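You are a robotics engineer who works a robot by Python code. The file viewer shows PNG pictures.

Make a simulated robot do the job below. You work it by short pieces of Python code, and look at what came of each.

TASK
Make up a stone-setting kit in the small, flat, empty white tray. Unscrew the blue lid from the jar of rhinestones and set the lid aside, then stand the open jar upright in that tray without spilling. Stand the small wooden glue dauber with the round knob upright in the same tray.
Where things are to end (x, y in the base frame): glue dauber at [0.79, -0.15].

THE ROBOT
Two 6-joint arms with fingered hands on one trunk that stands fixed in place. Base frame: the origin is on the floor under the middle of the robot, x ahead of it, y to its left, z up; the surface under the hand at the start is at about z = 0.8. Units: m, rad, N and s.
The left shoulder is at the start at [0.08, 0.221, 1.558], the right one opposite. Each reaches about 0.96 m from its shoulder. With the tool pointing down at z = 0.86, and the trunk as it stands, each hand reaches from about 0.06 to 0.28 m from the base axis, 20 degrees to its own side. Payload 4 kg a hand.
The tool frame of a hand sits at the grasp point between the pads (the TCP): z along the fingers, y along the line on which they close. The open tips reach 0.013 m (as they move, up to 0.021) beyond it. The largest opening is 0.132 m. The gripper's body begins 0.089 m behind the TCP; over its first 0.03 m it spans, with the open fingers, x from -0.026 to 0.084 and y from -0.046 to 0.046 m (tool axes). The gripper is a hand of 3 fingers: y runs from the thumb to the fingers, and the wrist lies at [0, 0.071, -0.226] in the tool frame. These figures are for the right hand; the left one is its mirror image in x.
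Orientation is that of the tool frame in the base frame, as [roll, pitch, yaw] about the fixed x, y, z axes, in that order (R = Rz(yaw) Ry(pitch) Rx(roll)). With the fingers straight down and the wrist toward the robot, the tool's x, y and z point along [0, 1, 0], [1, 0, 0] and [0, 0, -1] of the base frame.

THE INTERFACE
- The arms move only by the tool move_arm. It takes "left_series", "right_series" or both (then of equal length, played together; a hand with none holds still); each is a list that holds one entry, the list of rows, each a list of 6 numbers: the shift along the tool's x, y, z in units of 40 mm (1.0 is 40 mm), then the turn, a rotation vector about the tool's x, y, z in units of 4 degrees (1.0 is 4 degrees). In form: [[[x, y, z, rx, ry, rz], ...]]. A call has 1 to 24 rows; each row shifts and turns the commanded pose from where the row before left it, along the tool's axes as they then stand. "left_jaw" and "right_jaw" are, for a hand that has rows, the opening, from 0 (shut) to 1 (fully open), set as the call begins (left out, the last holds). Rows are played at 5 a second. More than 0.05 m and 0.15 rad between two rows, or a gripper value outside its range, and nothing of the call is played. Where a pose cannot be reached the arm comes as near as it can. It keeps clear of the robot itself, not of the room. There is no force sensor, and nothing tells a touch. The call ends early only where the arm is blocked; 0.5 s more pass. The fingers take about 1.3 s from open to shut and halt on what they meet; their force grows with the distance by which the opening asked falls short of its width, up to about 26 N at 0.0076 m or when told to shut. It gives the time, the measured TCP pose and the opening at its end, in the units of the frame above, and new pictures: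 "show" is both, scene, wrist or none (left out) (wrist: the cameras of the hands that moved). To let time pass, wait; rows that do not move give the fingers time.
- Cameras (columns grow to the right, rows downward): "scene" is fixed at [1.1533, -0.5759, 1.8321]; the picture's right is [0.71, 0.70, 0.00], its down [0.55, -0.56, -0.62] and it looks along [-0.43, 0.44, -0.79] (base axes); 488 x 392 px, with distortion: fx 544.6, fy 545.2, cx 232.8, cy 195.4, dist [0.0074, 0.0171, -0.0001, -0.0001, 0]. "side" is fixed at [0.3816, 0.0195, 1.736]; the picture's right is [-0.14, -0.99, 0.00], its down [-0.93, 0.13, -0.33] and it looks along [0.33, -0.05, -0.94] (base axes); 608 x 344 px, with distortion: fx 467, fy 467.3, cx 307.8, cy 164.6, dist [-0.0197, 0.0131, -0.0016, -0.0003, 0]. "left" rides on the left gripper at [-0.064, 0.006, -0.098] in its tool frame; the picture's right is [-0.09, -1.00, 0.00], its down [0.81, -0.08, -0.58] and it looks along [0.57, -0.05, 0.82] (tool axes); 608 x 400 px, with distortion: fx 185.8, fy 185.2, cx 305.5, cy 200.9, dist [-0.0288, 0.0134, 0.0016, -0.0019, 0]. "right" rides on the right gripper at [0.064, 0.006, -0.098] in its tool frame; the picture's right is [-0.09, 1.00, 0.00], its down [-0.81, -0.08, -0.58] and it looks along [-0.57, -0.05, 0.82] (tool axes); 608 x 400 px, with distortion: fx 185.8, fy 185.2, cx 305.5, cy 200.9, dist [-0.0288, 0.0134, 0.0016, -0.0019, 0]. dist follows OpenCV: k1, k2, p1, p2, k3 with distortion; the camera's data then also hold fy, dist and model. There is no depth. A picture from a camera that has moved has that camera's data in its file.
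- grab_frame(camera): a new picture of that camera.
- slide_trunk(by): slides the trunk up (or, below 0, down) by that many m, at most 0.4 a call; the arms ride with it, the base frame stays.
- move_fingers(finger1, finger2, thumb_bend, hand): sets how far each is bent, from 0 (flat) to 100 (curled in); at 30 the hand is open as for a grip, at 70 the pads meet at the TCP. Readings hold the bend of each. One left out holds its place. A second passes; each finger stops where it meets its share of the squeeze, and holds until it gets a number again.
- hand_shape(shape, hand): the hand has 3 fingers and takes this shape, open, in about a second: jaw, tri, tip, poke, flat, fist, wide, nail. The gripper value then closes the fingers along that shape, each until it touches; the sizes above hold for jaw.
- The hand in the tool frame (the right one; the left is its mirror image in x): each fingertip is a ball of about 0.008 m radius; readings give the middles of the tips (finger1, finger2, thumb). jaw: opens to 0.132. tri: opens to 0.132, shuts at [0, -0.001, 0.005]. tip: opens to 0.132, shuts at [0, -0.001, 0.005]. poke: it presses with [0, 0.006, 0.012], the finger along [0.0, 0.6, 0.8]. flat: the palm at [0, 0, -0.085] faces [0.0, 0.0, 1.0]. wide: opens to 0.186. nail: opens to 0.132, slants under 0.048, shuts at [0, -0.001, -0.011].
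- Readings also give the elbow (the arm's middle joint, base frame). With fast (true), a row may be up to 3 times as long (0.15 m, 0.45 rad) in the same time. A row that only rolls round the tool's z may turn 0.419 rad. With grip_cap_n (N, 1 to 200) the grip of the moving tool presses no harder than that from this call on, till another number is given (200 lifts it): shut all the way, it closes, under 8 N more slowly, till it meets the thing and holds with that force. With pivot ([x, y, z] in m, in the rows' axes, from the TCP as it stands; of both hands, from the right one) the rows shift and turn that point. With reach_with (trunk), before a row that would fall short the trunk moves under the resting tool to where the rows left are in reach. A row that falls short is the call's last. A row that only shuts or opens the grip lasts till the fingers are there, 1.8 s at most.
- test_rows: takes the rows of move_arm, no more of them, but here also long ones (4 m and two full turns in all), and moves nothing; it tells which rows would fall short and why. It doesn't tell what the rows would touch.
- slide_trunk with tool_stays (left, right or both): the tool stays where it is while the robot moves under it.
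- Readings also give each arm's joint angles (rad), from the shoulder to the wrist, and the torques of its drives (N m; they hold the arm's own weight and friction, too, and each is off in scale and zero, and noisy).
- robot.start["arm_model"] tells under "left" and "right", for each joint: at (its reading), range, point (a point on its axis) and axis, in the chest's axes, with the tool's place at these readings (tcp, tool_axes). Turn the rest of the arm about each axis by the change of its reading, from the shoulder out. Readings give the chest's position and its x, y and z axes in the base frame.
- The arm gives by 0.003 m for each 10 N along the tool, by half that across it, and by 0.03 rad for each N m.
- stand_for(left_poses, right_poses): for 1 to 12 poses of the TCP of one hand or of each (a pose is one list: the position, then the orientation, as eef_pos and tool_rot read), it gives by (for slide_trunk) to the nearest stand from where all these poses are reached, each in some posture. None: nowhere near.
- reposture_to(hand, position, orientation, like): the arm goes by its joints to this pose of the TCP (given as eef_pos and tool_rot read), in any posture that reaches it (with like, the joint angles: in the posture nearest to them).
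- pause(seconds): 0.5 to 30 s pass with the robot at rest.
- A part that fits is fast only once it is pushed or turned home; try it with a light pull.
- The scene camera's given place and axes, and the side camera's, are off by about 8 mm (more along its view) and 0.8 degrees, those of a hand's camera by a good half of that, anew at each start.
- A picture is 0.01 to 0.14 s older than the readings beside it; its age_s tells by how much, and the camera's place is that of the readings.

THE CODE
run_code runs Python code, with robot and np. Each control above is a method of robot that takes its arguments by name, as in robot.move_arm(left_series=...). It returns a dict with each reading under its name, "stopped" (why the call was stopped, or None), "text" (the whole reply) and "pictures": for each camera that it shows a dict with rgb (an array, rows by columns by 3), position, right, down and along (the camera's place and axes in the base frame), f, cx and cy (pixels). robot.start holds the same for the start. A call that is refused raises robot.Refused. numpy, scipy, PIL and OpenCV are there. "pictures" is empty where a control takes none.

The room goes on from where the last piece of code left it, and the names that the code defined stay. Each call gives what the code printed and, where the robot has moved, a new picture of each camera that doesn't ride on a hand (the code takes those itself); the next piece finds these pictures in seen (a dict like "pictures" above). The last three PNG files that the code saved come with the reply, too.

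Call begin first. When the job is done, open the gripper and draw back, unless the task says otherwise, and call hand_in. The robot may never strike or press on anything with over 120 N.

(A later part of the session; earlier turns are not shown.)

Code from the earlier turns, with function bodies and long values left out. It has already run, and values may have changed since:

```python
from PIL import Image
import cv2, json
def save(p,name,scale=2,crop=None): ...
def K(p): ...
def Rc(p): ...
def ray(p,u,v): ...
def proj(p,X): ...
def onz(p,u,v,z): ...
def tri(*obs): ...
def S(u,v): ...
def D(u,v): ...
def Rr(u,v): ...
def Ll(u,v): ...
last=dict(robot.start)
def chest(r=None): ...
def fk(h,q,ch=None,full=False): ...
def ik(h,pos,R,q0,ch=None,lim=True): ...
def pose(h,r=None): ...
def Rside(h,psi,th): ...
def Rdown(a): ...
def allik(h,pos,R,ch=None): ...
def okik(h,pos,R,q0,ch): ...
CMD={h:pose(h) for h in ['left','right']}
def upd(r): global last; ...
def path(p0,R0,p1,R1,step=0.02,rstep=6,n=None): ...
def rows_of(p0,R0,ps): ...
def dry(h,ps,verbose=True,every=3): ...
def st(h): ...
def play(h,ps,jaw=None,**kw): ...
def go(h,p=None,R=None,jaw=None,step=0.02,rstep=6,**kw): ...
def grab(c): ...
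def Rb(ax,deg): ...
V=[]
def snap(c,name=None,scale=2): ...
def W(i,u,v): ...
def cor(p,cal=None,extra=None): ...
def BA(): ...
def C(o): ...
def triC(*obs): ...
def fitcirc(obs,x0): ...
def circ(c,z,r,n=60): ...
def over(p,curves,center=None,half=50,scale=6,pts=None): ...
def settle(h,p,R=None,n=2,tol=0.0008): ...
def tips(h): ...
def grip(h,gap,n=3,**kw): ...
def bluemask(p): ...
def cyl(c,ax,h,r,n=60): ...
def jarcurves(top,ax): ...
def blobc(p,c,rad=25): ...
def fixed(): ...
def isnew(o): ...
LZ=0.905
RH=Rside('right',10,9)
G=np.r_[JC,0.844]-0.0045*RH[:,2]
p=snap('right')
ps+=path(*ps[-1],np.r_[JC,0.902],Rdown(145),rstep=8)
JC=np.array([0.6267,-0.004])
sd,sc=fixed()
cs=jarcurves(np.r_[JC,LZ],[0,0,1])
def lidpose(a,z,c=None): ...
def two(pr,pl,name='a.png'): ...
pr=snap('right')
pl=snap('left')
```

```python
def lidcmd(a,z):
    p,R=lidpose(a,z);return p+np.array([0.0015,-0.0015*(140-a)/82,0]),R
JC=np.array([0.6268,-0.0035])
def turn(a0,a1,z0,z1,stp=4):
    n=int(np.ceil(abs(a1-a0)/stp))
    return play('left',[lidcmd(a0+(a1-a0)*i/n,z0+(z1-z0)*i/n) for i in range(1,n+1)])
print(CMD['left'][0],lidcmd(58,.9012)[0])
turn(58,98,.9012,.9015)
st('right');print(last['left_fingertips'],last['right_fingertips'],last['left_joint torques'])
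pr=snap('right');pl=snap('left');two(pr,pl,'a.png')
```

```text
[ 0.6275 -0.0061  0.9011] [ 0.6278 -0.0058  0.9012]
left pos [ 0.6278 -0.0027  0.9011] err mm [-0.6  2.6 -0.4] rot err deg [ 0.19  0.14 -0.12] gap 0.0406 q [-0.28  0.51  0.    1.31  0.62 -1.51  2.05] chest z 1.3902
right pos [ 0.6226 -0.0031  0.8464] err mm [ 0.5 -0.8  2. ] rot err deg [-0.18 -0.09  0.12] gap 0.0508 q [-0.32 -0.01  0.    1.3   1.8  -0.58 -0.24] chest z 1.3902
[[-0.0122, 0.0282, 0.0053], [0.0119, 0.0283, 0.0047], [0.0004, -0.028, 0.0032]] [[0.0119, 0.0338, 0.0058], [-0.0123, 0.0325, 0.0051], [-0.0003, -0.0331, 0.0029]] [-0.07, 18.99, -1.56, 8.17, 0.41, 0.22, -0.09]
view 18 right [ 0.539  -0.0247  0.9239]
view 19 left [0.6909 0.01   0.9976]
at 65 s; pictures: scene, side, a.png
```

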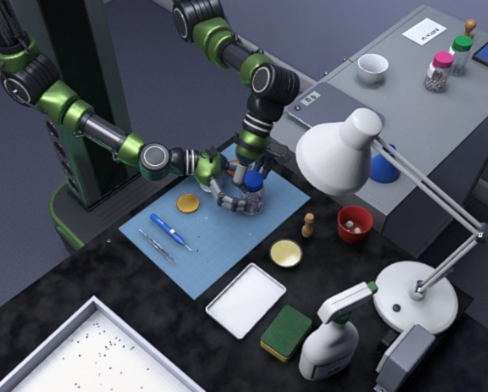

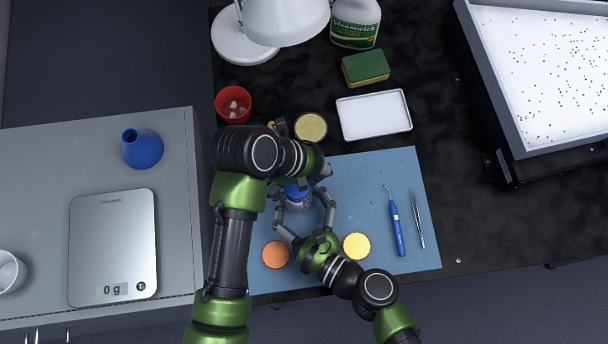

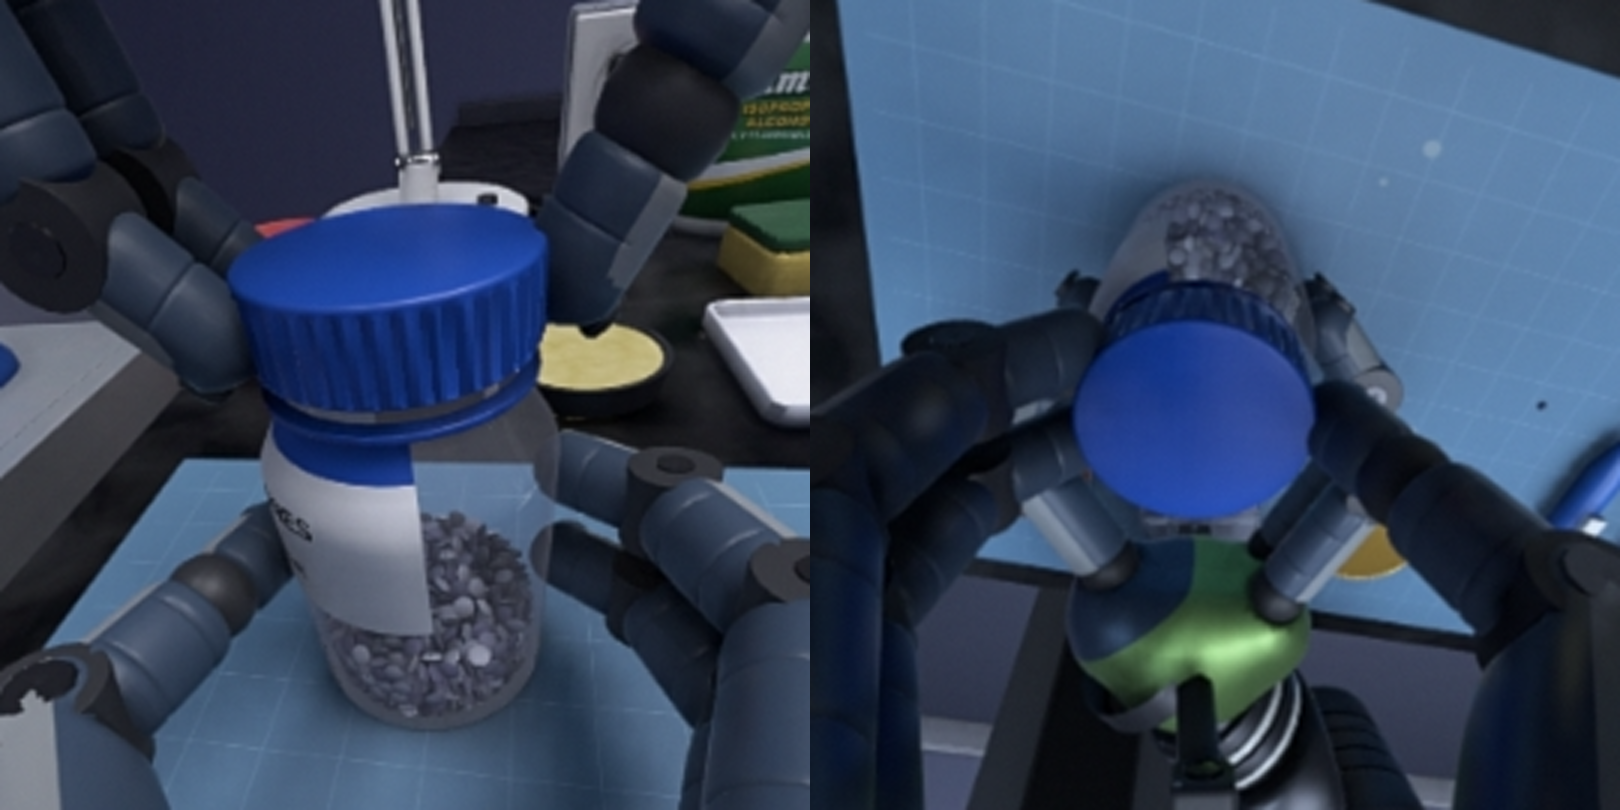

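```python
turn(98,140,.9015,.9019)
st('right');print(last['left_fingertips'],last['right_fingertips'],last['left_joint torques'])
pr=snap('right');pl=snap('left');two(pr,pl,'a.png');save(pr,'b.png',2)
```

```text
left pos [ 0.6267 -0.0039  0.901 ] err mm [-2.4  0.2 -0.9] rot err deg [-0.03  0.14 -0.18] gap 0.0404 q [-0.35  0.41  0.    1.47  0.24 -1.22  2.78] chest z 1.3902
right pos [ 0.6227 -0.0034  0.8462] err mm [ 0.6 -1.1  1.8] rot err deg [-0.08 -0.08  0.11] gap 0.0508 q [-0.32 -0.01  0.    1.3   1.8  -0.58 -0.24] chest z 1.3902
[[-0.0122, 0.0282, 0.0053], [0.0119, 0.0283, 0.0047], [0.0004, -0.028, 0.0032]] [[0.0116, 0.0325, 0.005], [-0.0123, 0.0325, 0.0051], [0.0007, -0.0345, 0.0039]] [-0.66, 17.43, -1.85, 8.18, -0.08, 0.74, -0.05]
view 20 right [ 0.5383 -0.0255  0.9235]
view 21 left [0.6654 0.0487 0.9979]
at 68 s; pictures: scene, side, a.png, b.png
```

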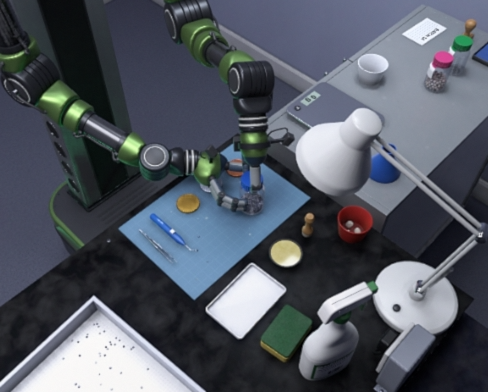

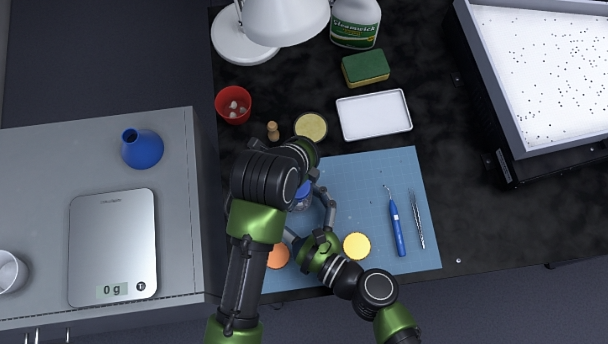

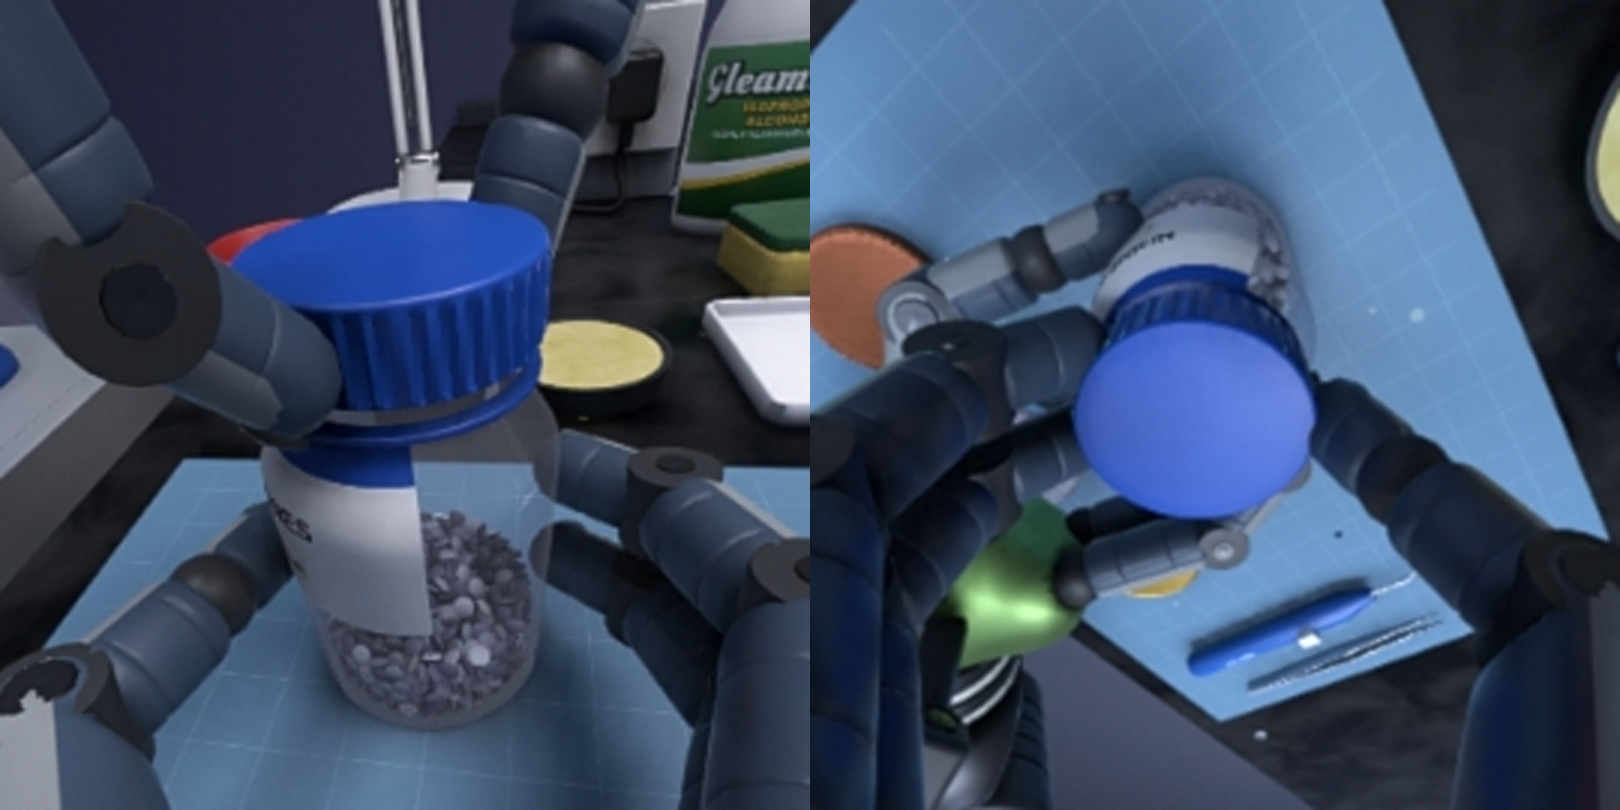

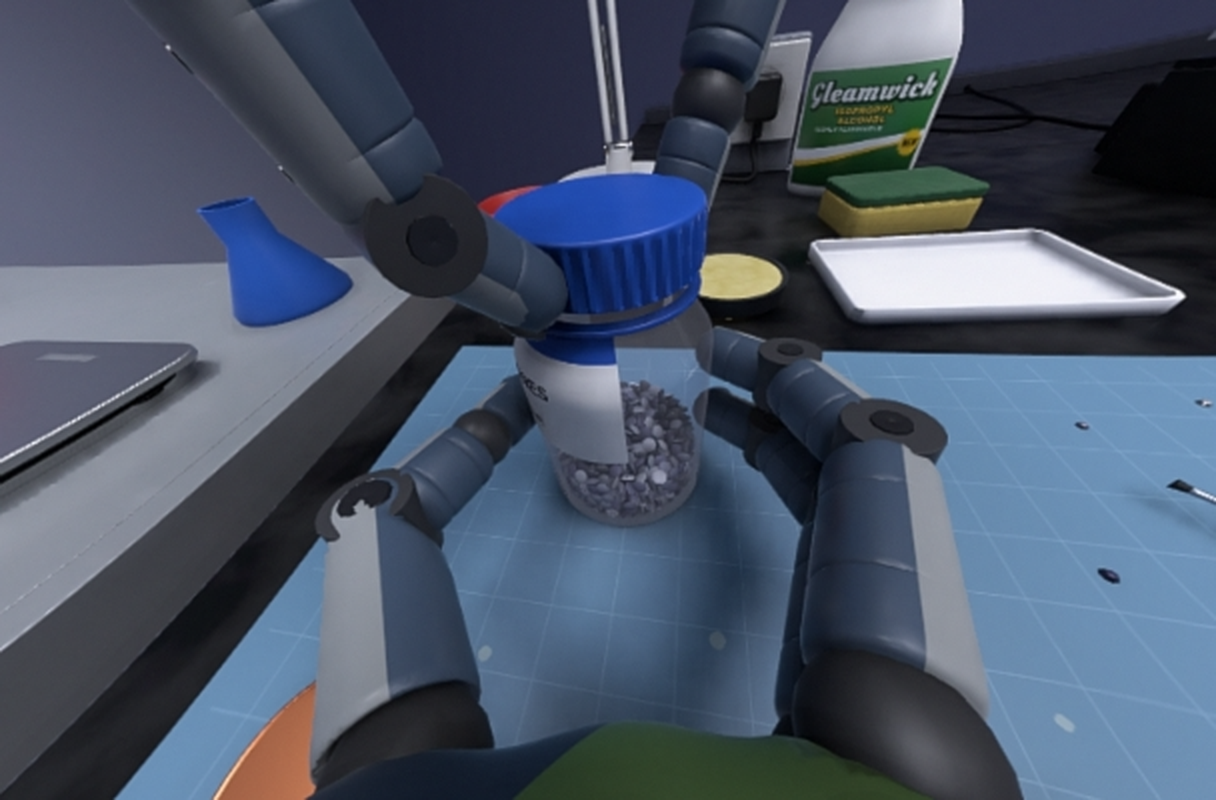

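```python
z=.9019;tot=82;shots=[V[14],V[20]]
def stroke():
    global z,tot
    grip('left',0.062,n=3)
    turn(140,58,z,z+0.0003,stp=6);z+=0.0003
    grip('left',0.0)
    turn(58,140,z,z+0.0008);z+=0.0008;tot+=82
    st('right');print('total',tot,last['left_fingertips'])
    shots.append(snap('right'))
def strip(ps,name='b.png'):
    Image.fromarray(np.hstack([cv2.resize(p['rgb'][60:280,240:370],None,fx=3,fy=3,interpolation=cv2.INTER_CUBIC) for p in ps])).save(name)
stroke();stroke();strip(shots)
two(shots[-1],snap('left'),'a.png')
```

```text
left pos [ 0.6266 -0.0037  0.9013] err mm [-2.5  0.4 -0.6] rot err deg [-0.03  0.14 -0.18] gap 0.0617 q [-0.35  0.41  0.    1.47  0.24 -1.22  2.79] chest z 1.3902
  tips [[-0.0124, 0.0392, 0.0047], [0.0122, 0.0392, 0.0048], [0.0001, -0.0405, 0.0053]] [51.0, 51.0, 51.0]
left pos [ 0.6263 -0.0051  0.9017] err mm [-1.5  0.7 -0.5] rot err deg [ 0.03 -0.22 -0.06] gap 0.0617 q [-0.28  0.66  0.    1.06  0.7  -1.86  1.45] chest z 1.3902
left pos [ 0.6254 -0.0045  0.8999] err mm [-2.4  1.3 -2.3] rot err deg [ 0.13 -0.08 -0.01] gap 0.0416 q [-0.28  0.66  0.    1.06  0.7  -1.86  1.45] chest z 1.3902
  tips [[-0.0123, 0.0289, 0.0047], [0.0121, 0.0299, 0.0052], [0.0003, -0.0274, 0.0033]] [58.0, 57.0, 58.0]
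left pos [ 0.628  -0.0024  0.9005] err mm [-1.1  1.7 -2.5] rot err deg [-0.08 -0.28 -0.12] gap 0.0414 q [-0.35  0.41  0.    1.48  0.24 -1.22  2.78] chest z 1.39
right pos [ 0.6221 -0.0034  0.8463] err mm [ 0.  -1.1  1.9] rot err deg [-0.05 -0.13  0.22] gap 0.0508 q [-0.32 -0.02  0.    1.3   1.8  -0.58 -0.24] chest z 1.39
total 164 [[-0.0127, 0.0276, 0.0049], [0.0121, 0.0299, 0.0052], [0.0003, -0.0274, 0.0033]]
view 22 right [ 0.5369 -0.0251  0.9238]
left pos [ 0.6281 -0.0024  0.9005] err mm [-1.   1.7 -2.5] rot err deg [-0.07 -0.44 -0.12] gap 0.0614 q [-0.35  0.41  0.    1.48  0.24 -1.22  2.78] chest z 1.39
  tips [[-0.012, 0.0384, 0.0059], [0.0118, 0.0394, 0.0046], [0.0001, -0.0403, 0.0039]] [51.0, 51.0, 51.0]
left pos [ 0.626  -0.0038  0.9019] err mm [-1.8  2.  -1.4] rot err deg [-0.18 -0.23  0.05] gap 0.0614 q [-0.28  0.66  0.    1.07  0.7  -1.86  1.45] chest z 1.3893
left pos [ 0.6252 -0.0027  0.9016] err mm [-2.6  3.1 -1.7] rot err deg [ 0.02 -0.15  0.22] gap 0.0422 q [-0.28  0.65  0.    1.07  0.7  -1.86  1.45] chest z 1.3893
  tips [[-0.0125, 0.0276, 0.0047], [0.0121, 0.0306, 0.0042], [0.0, -0.0278, 0.0031]] [58.0, 57.0, 57.0]
left pos [ 0.6272 -0.003   0.9009] err mm [-1.9  1.1 -3.2] rot err deg [ 0.26  0.05 -0.52] gap 0.0419 q [-0.35  0.41  0.    1.47  0.24 -1.22  2.78] chest z 1.3893
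right pos [ 0.6225 -0.0031  0.8462] err mm [ 0.4 -0.8  1.8] rot err deg [-0.09 -0.08  0.11] gap 0.0507 q [-0.32 -0.01  0.    1.3   1.8  -0.58 -0.24] chest z 1.3893
total 246 [[-0.0125, 0.0276, 0.0047], [0.0116, 0.0289, 0.0055], [0.0, -0.0278, 0.0031]]
view 23 right [ 0.5373 -0.0247  0.9237]
view 24 left [0.6655 0.0495 0.9986]
at 91 s; pictures: scene, side, b.png, a.png
```

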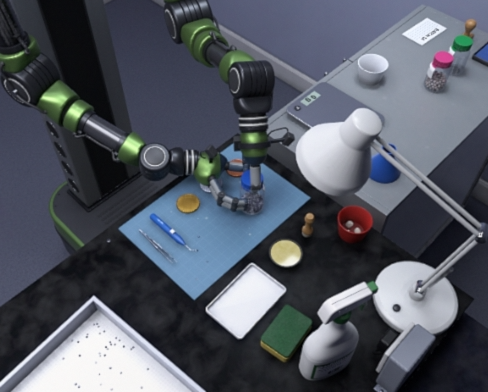

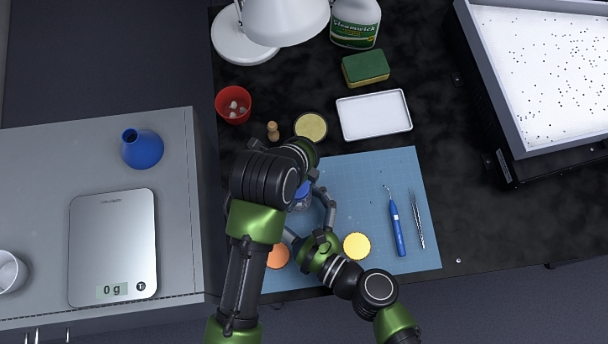

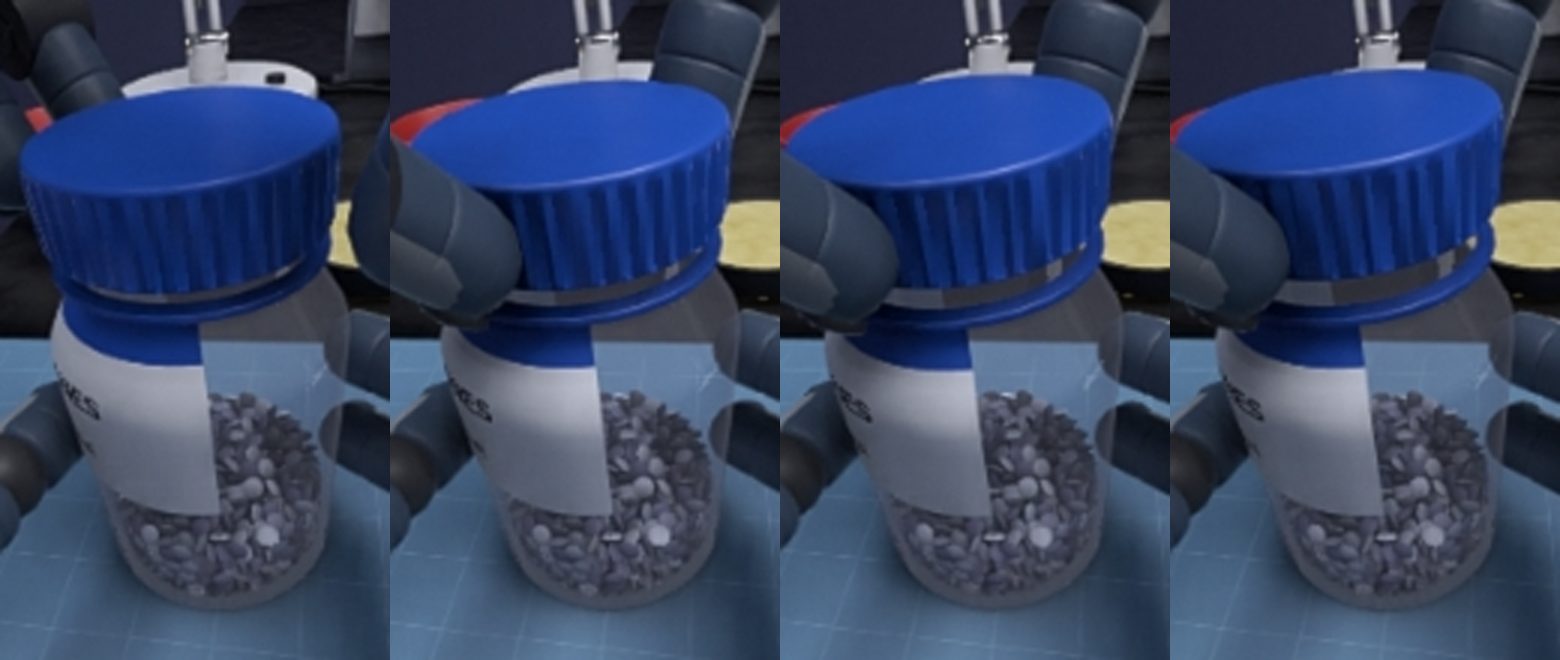

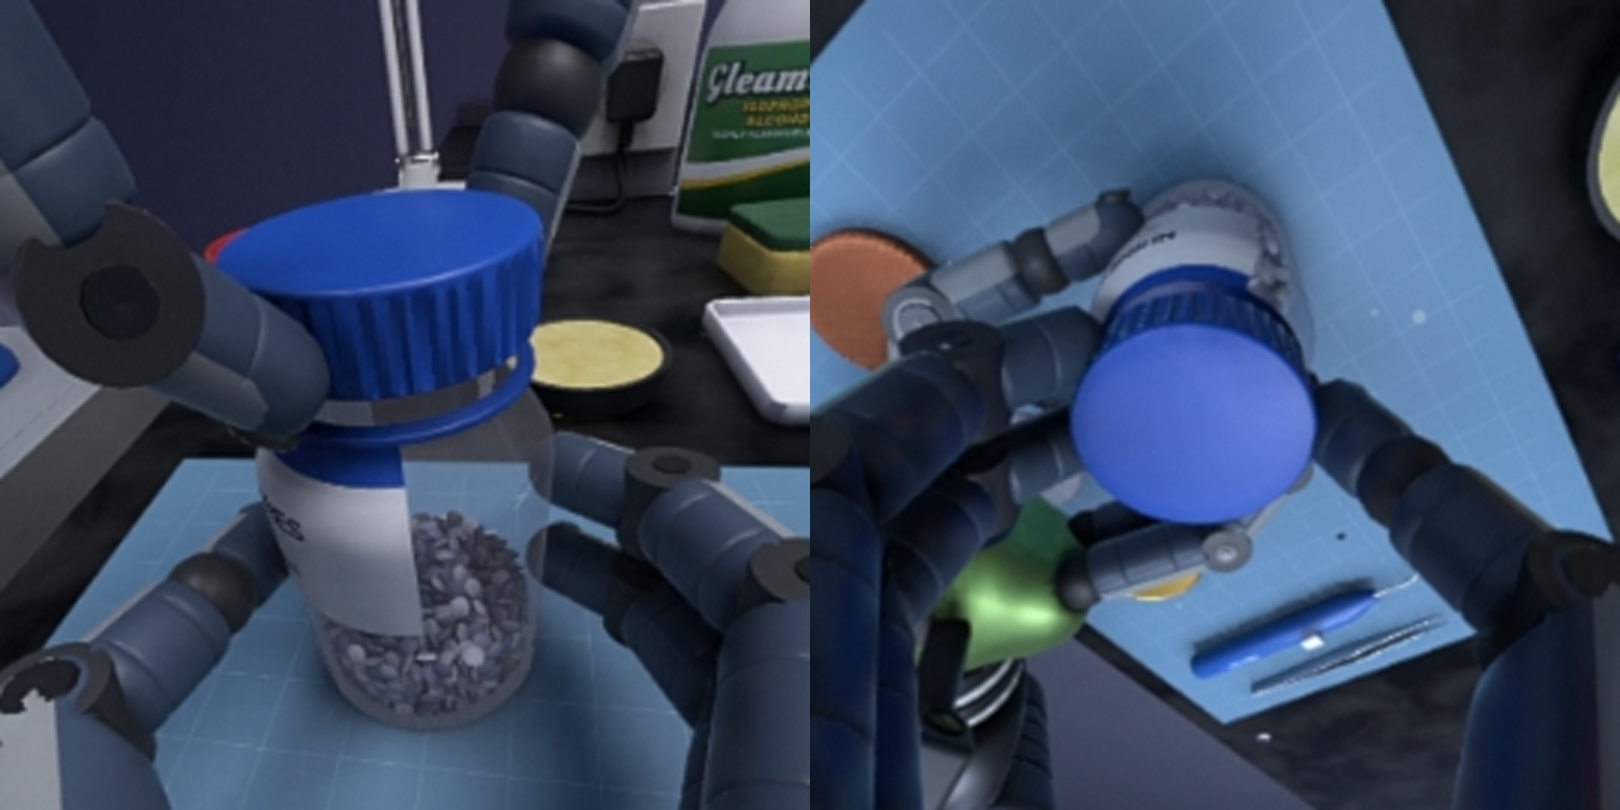

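```python
z+=0.0015
stroke()
p0=CMD['left'][0].copy()
go('left',p0+[0,0,0.004],step=0.002);st('right')
shots.append(snap('right'))
strip(shots[-3:]);two(shots[-1],snap('left'),'a.png')
```

```text
left pos [ 0.6276 -0.0028  0.9011] err mm [-1.5  1.3 -3. ] rot err deg [ 0.19 -0.04 -0.52] gap 0.0615 q [-0.35  0.41  0.    1.47  0.24 -1.22  2.78] chest z 1.3893
  tips [[-0.0124, 0.0391, 0.0047], [0.0123, 0.0378, 0.0047], [-0.0004, -0.0403, 0.0041]] [51.0, 52.0, 51.0]
left pos [ 0.6255 -0.0037  0.9036] err mm [-2.3  2.1 -2.3] rot err deg [-0.03 -0.12 -0.29] gap 0.0615 q [-0.28  0.66  0.    1.07  0.7  -1.87  1.44] chest z 1.3893
left pos [ 0.627  -0.0041  0.9026] err mm [-0.8  1.7 -3.3] rot err deg [ 0.22 -0.14 -0.12] gap 0.0421 q [-0.28  0.66  0.    1.07  0.7  -1.87  1.45] chest z 1.3893
  tips [[-0.0117, 0.0276, 0.0057], [0.0122, 0.029, 0.0054], [0.0001, -0.0273, 0.004]] [58.0, 57.0, 57.0]
left pos [ 0.6263 -0.0024  0.9031] err mm [-2.8  1.7 -3.6] rot err deg [ 0.02  0.03 -0.52] gap 0.0421 q [-0.35  0.41  0.    1.47  0.24 -1.23  2.78] chest z 1.3893
right pos [ 0.6225 -0.0031  0.846 ] err mm [ 0.4 -0.8  1.6] rot err deg [-0.13  0.03  0.05] gap 0.0511 q [-0.32 -0.01  0.    1.3   1.8  -0.57 -0.24] chest z 1.3893
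total 328 [[-0.0117, 0.0276, 0.0057], [0.0122, 0.029, 0.0054], [0.0001, -0.0273, 0.004]]
view 25 right [ 0.5382 -0.0253  0.9252]
left pos [ 0.6266 -0.0018  0.9057] err mm [-2.5  2.3 -5. ] rot err deg [ 0.1   0.11 -0.52] gap 0.0421 q [-0.35  0.41  0.    1.48  0.24 -1.24  2.78] chest z 1.3893
right pos [ 0.6227 -0.0031  0.8461] err mm [ 0.6 -0.8  1.7] rot err deg [-0.18 -0.09  0.06] gap 0.0511 q [-0.32 -0.01  0.    1.3   1.8  -0.57 -0.24] chest z 1.3893
view 26 right [ 0.5384 -0.0253  0.9253]
view 27 left [0.6654 0.0499 1.0038]
at 104 s; pictures: scene, side, b.png, a.png
```

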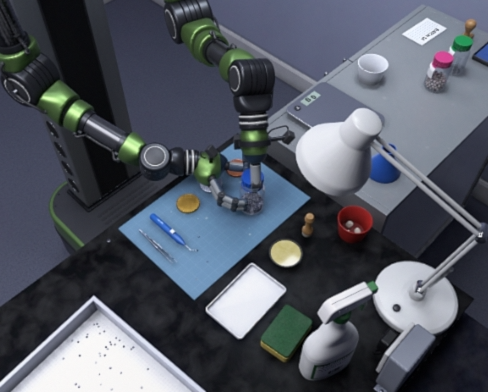

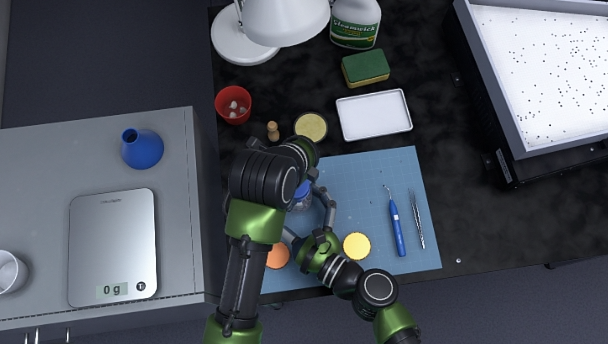

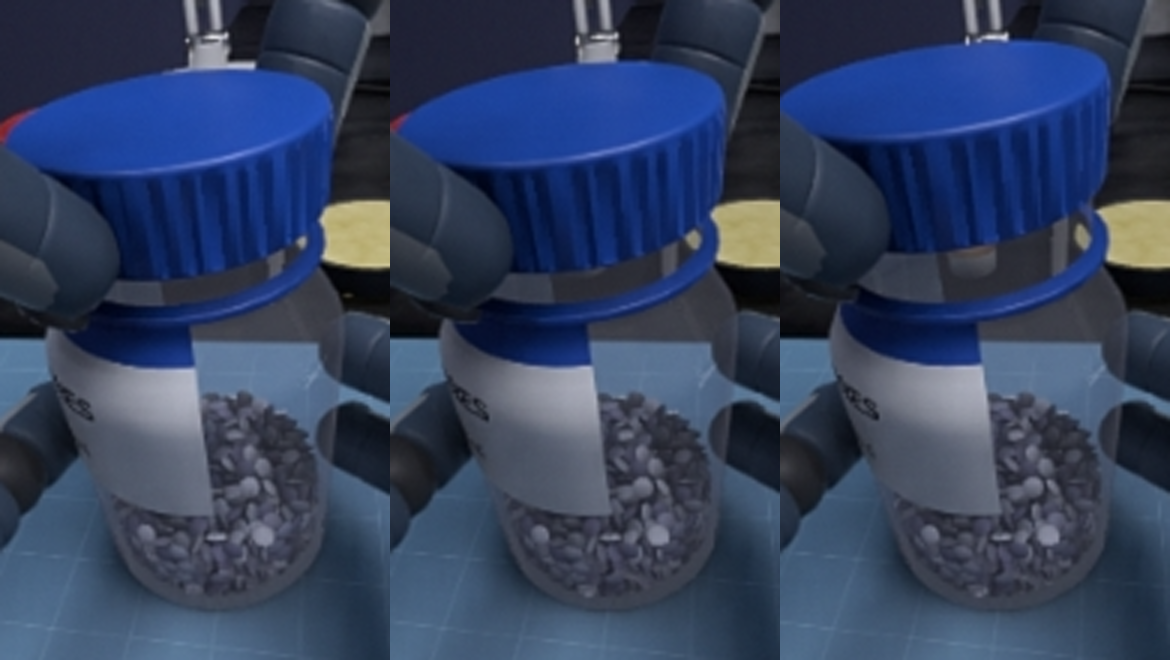

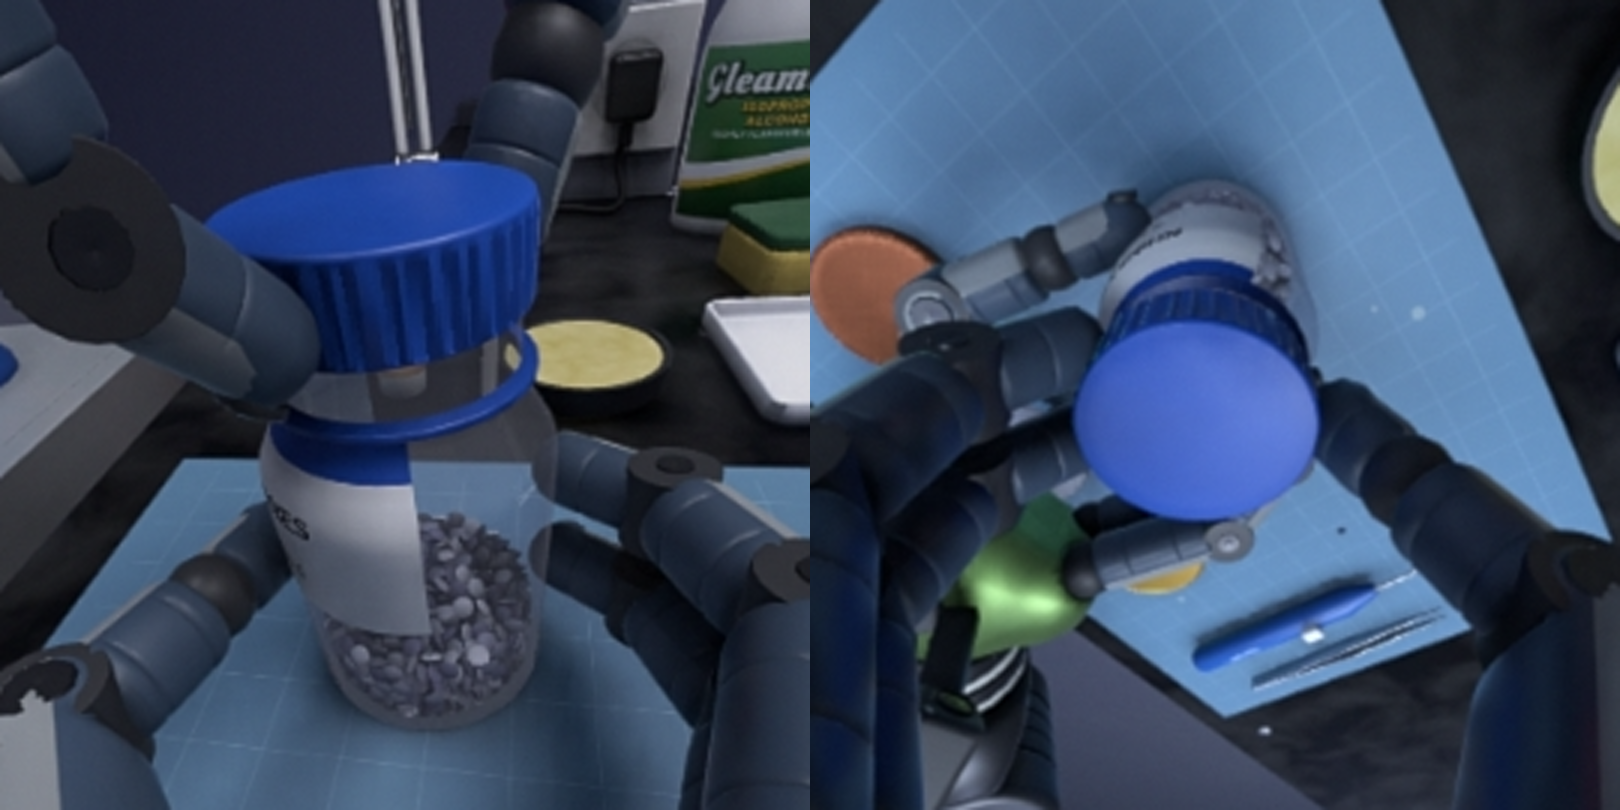

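```python
def sync(h): CMD[h]=pose(h)
sync('left')
go('left',CMD['left'][0]+[0,0,0.012],Rdown(140),step=0.003);st('right')
shots.append(snap('right'))
sync('left')
go('left',CMD['left'][0]+[0,0,0.028],Rdown(130),step=0.006);st('right')
shots.append(snap('right','b.png',2))
two(shots[-2],snap('left'),'a.png')
```

```text
left pos [ 0.6265 -0.0011  0.9185] err mm [-0.1  0.7  0.8] rot err deg [0.18 0.12 0.05] gap 0.0421 q [-0.35  0.42  0.    1.51  0.23 -1.27  2.8 ] chest z 1.3893
right pos [ 0.6226 -0.0034  0.846 ] err mm [ 0.5 -1.1  1.6] rot err deg [-0.09 -0.02  0.11] gap 0.0511 q [-0.32 -0.01  0.    1.3   1.8  -0.57 -0.24] chest z 1.3893
view 28 right [ 0.5383 -0.0258  0.9252]
left pos [ 0.6282 -0.0006  0.9465] err mm [1.7 0.5 0. ] rot err deg [ 0.   -0.15  0.08] gap 0.0418 q [-0.32  0.45  0.    1.54  0.35 -1.38  2.64] chest z 1.3893
right pos [ 0.6226 -0.0034  0.846 ] err mm [ 0.5 -1.1  1.6] rot err deg [-0.11 -0.02  0.05] gap 0.0511 q [-0.32 -0.01  0.    1.3   1.8  -0.58 -0.24] chest z 1.3893
view 29 right [ 0.5383 -0.0258  0.9252]
view 30 left [0.6727 0.0428 1.0442]
at 106 s; pictures: scene, side, b.png, a.png
```

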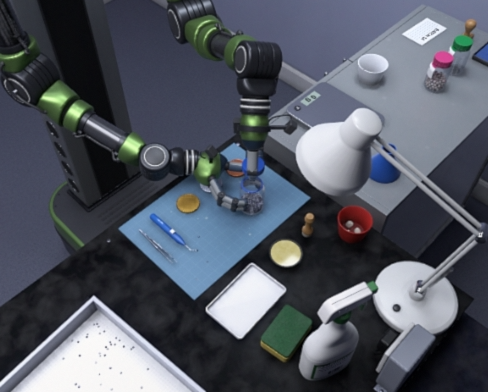

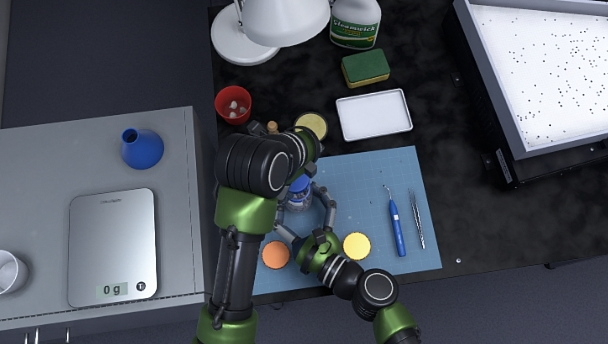

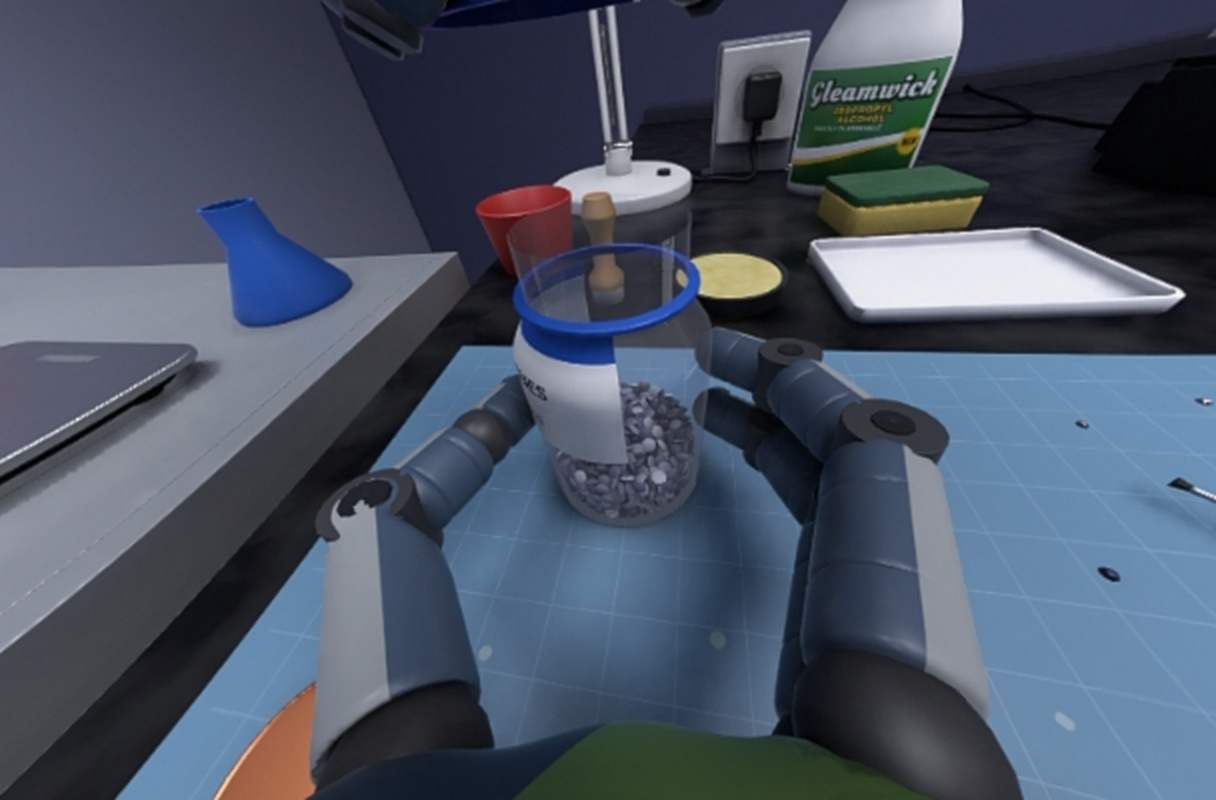

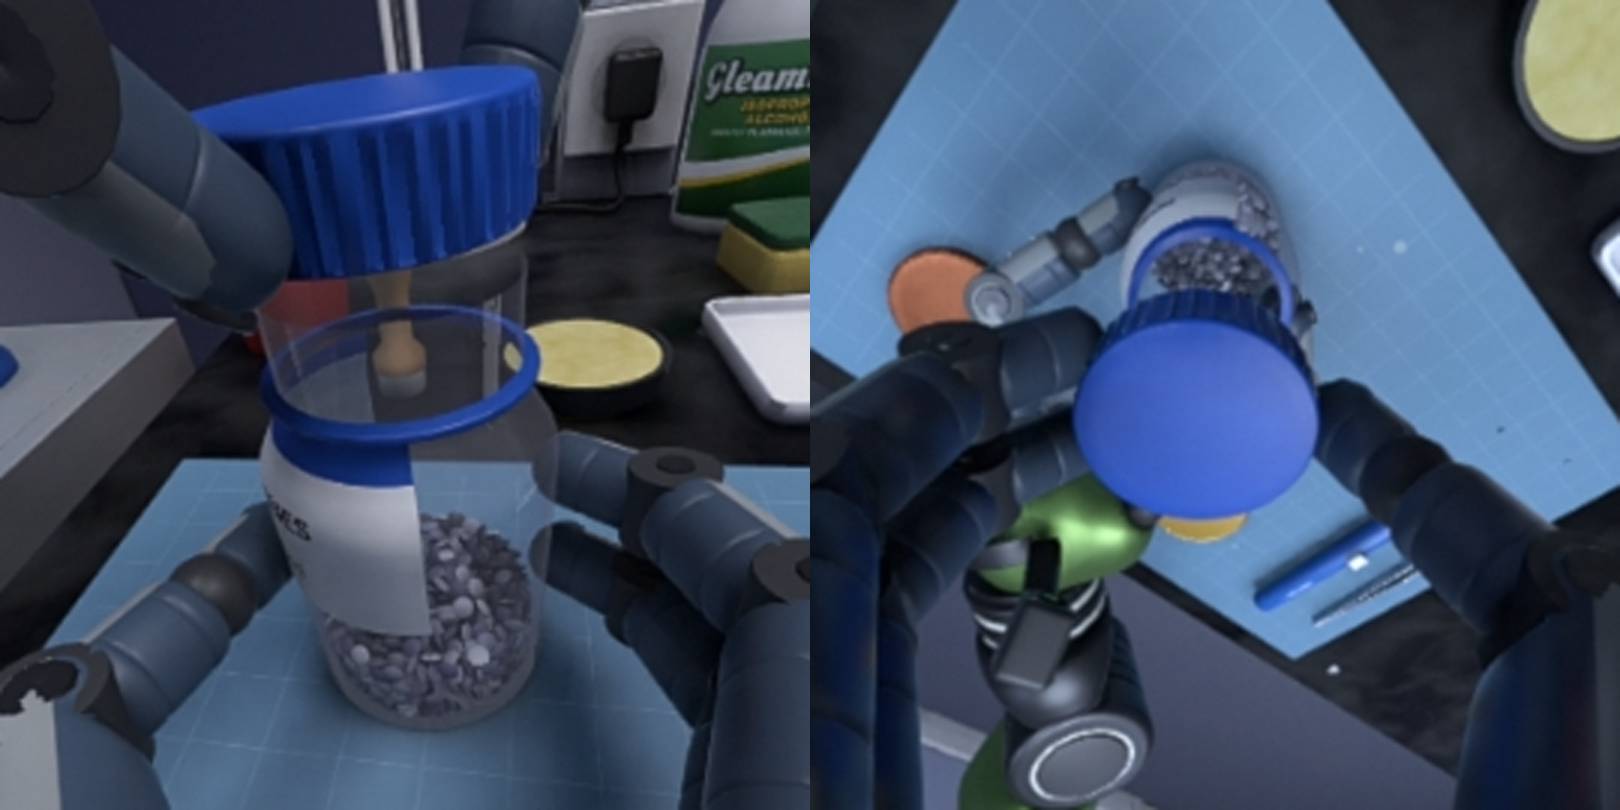

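```python
sync('left')
LP=np.array([0.662,0.082])
ps=path(*CMD['left'],np.r_[LP,0.945],Rdown(135));ps+=path(*ps[-1],np.r_[LP,0.82],Rdown(135));print(dry('left',ps))
go('left',np.r_[LP,0.945],Rdown(135),step=0.012);sync('left')
go('left',np.r_[LP,0.832],Rdown(135),step=0.012);sync('left')
pl=snap('left','a.png',2);pr=snap('right','b.png',2)
```

```text
0 [-0.29  0.47  0.    1.51  0.36 -1.37  2.61] 0.0 wrist [0.588 0.069 1.172] elbow [0.27 0.16 1.07]
3 [-0.19  0.48  0.    1.48  0.38 -1.37  2.57] 0.0 wrist [0.606 0.116 1.171] elbow [0.28 0.18 1.08]
6 [-0.16  0.47  0.    1.39  0.4  -1.29  2.52] 0.0 wrist [0.612 0.132 1.135] elbow [0.28 0.19 1.07]
9 [-0.16  0.45  0.    1.26  0.42 -1.15  2.46] 0.0 wrist [0.612 0.132 1.081] elbow [0.27 0.19 1.07]
11 [-0.16  0.45  0.    1.16  0.44 -1.06  2.41] 0.0 wrist [0.612 0.132 1.046] elbow [0.27 0.19 1.07]
(np.float64(8.996408352141299e-07), np.float64(0.05576228829787633))
left pos [0.6603 0.0819 0.9445] err mm [-1.7 -0.1 -0.5] rot err deg [-0.06  0.02 -0.16] gap 0.0419 q [-0.17  0.48  0.    1.5   0.39 -1.39  2.56] chest z 1.3893
left pos [0.6631 0.0825 0.8329] err mm [1.1 0.5 0.9] rot err deg [ 0.02 -0.31  0.24] gap 0.0422 q [-0.17  0.44  0.    1.23  0.43 -1.1   2.44] chest z 1.3893
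view 31 left [0.7047 0.13   0.931 ]
view 32 right [ 0.5383 -0.0256  0.9252]
at 112 s; pictures: scene, side, a.png, b.png
```

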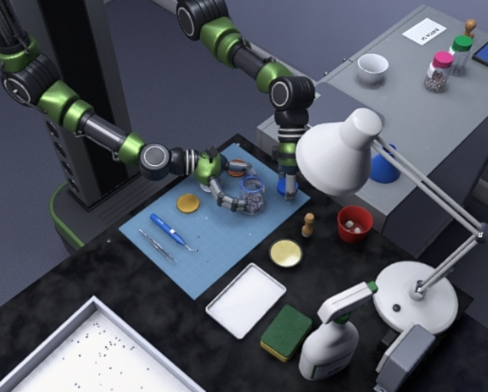

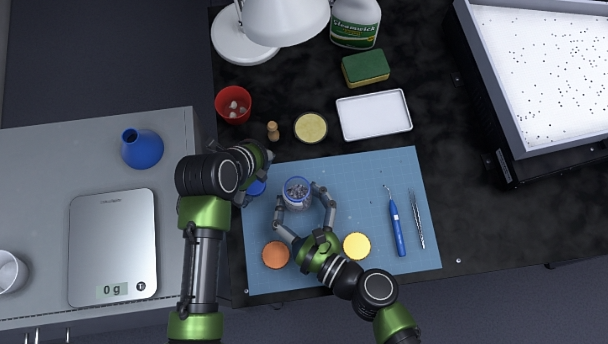

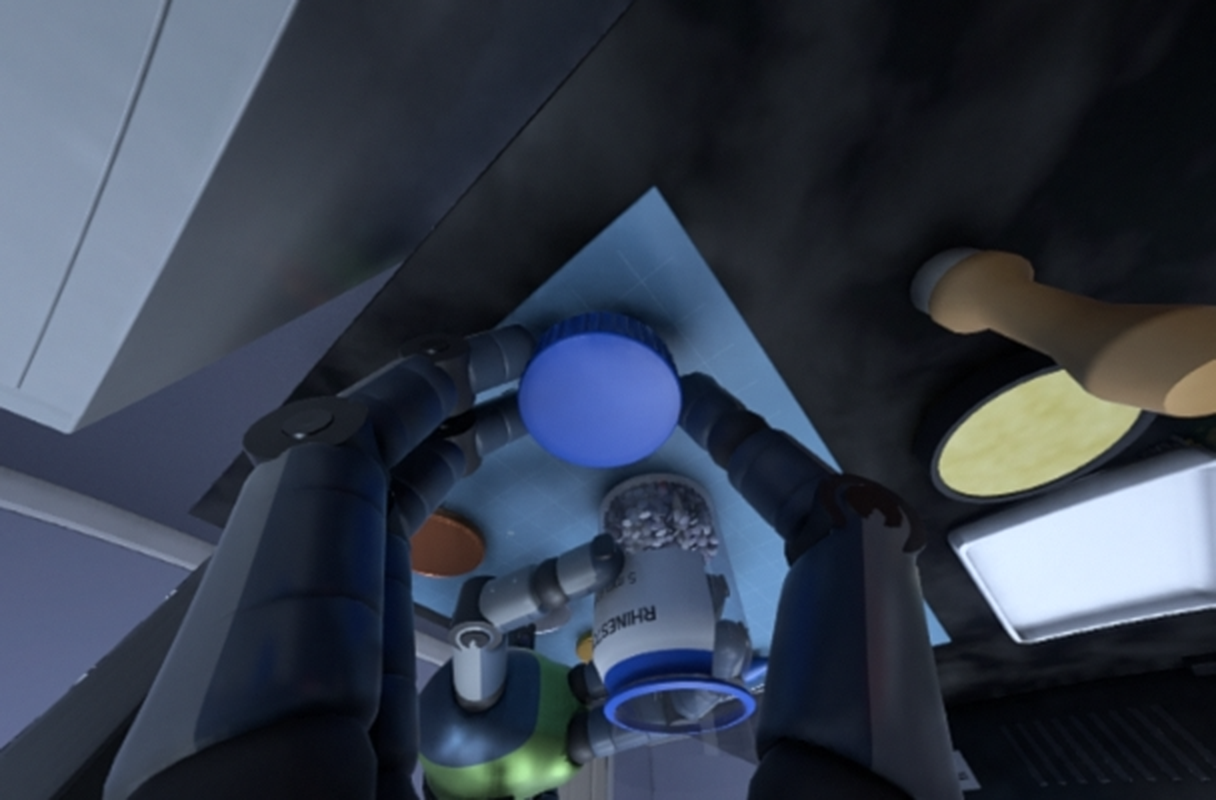

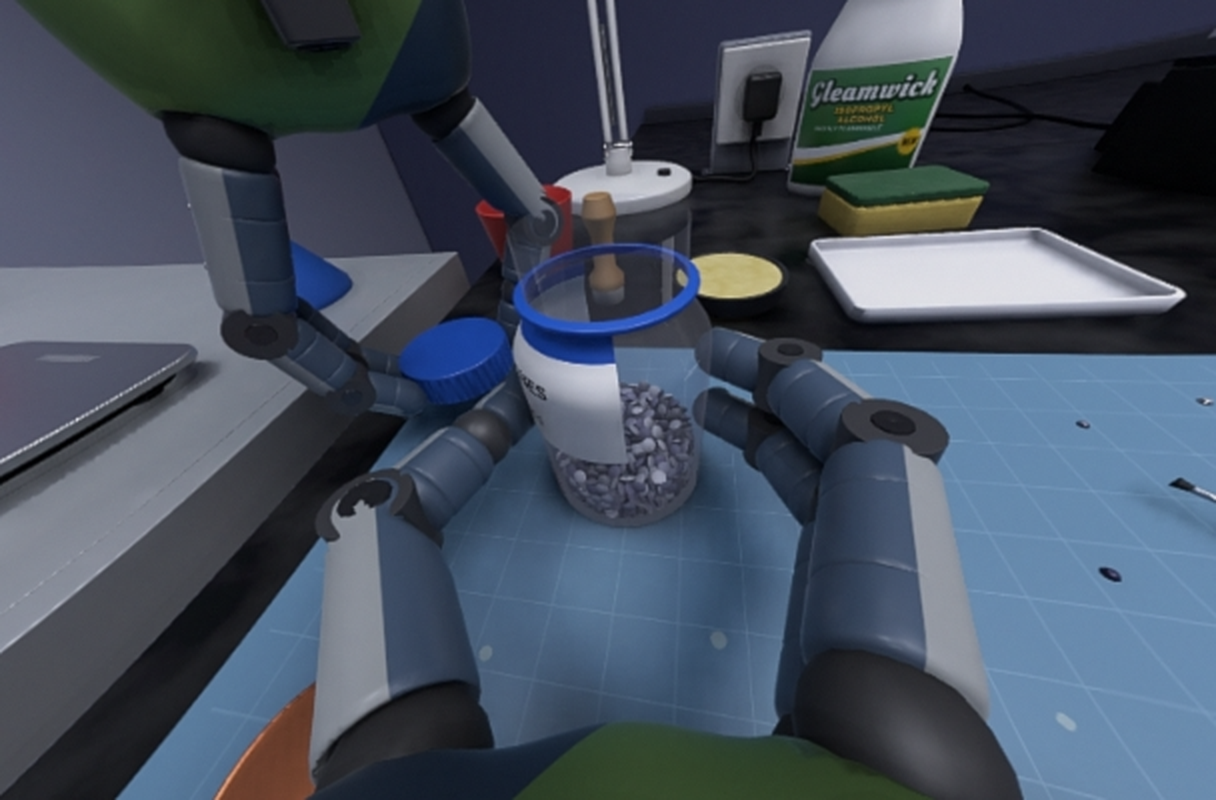

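```python
go('left',np.r_[LP,0.8185],Rdown(135),step=0.003);sync('left')
print(last['left_joint torques'])
grip('left',0.046,n=3);grip('left',0.062,n=3);sync('left')
go('left',np.r_[LP,0.86],Rdown(135),step=0.008);sync('left')
pl=snap('left','a.png',2)
go('left',np.r_[LP+[-0.01,0.02],0.95],Rdown(135));sync('left')
go('left',[0.60,0.22,0.97],Rdown(120));sync('left')
pr=snap('right','b.png',2)
```

```text
left pos [0.6611 0.0801 0.8189] err mm [-0.9 -1.9  0.4] rot err deg [-0.19 -0.02 -0.39] gap 0.0422 q [-0.17  0.44  0.    1.19  0.44 -1.07  2.41] chest z 1.3893
[-0.65, 17.97, -1.82, 6.66, 0.27, 0.45, -0.13]
left pos [0.6611 0.08   0.8188] err mm [ 0.  -0.1 -0.1] rot err deg [-0.04  0.04 -0.  ] gap 0.0457 q [-0.17  0.44  0.    1.19  0.44 -1.07  2.41] chest z 1.3893
  tips [[-0.0117, 0.0297, 0.005], [0.0121, 0.0297, 0.0049], [-0.0005, -0.0323, 0.0042]] [57.0, 57.0, 56.0]
left pos [0.661  0.08   0.8188] err mm [-0.1 -0.1 -0.1] rot err deg [-0.04  0.04 -0.  ] gap 0.0627 q [-0.17  0.44  0.    1.19  0.44 -1.07  2.41] chest z 1.3893
  tips [[-0.0123, 0.0392, 0.0052], [0.0116, 0.0384, 0.005], [-0.0008, -0.0406, 0.0039]] [51.0, 51.0, 51.0]
left pos [0.6628 0.0828 0.8605] err mm [0.8 0.8 0.5] rot err deg [-0.19  0.22  0.3 ] gap 0.0624 q [-0.16  0.44  0.    1.3   0.42 -1.17  2.48] chest z 1.3893
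view 33 left [0.7038 0.1321 0.9574]
left pos [0.6502 0.1003 0.9507] err mm [-1.8 -1.7  0.7] rot err deg [ 0.06 -0.27  0.18] gap 0.0624 q [-0.14  0.45  0.    1.56  0.4  -1.42  2.56] chest z 1.3893
left pos [0.6016 0.2201 0.9702] err mm [1.6 0.1 0.2] rot err deg [ 0.24  0.   -0.17] gap 0.0624 q [ 0.12  0.38  0.    1.73  0.64 -1.75  2.2 ] chest z 1.3872
view 34 right [ 0.5382 -0.0252  0.9252]
at 120 s; pictures: scene, side, a.png, b.png
```

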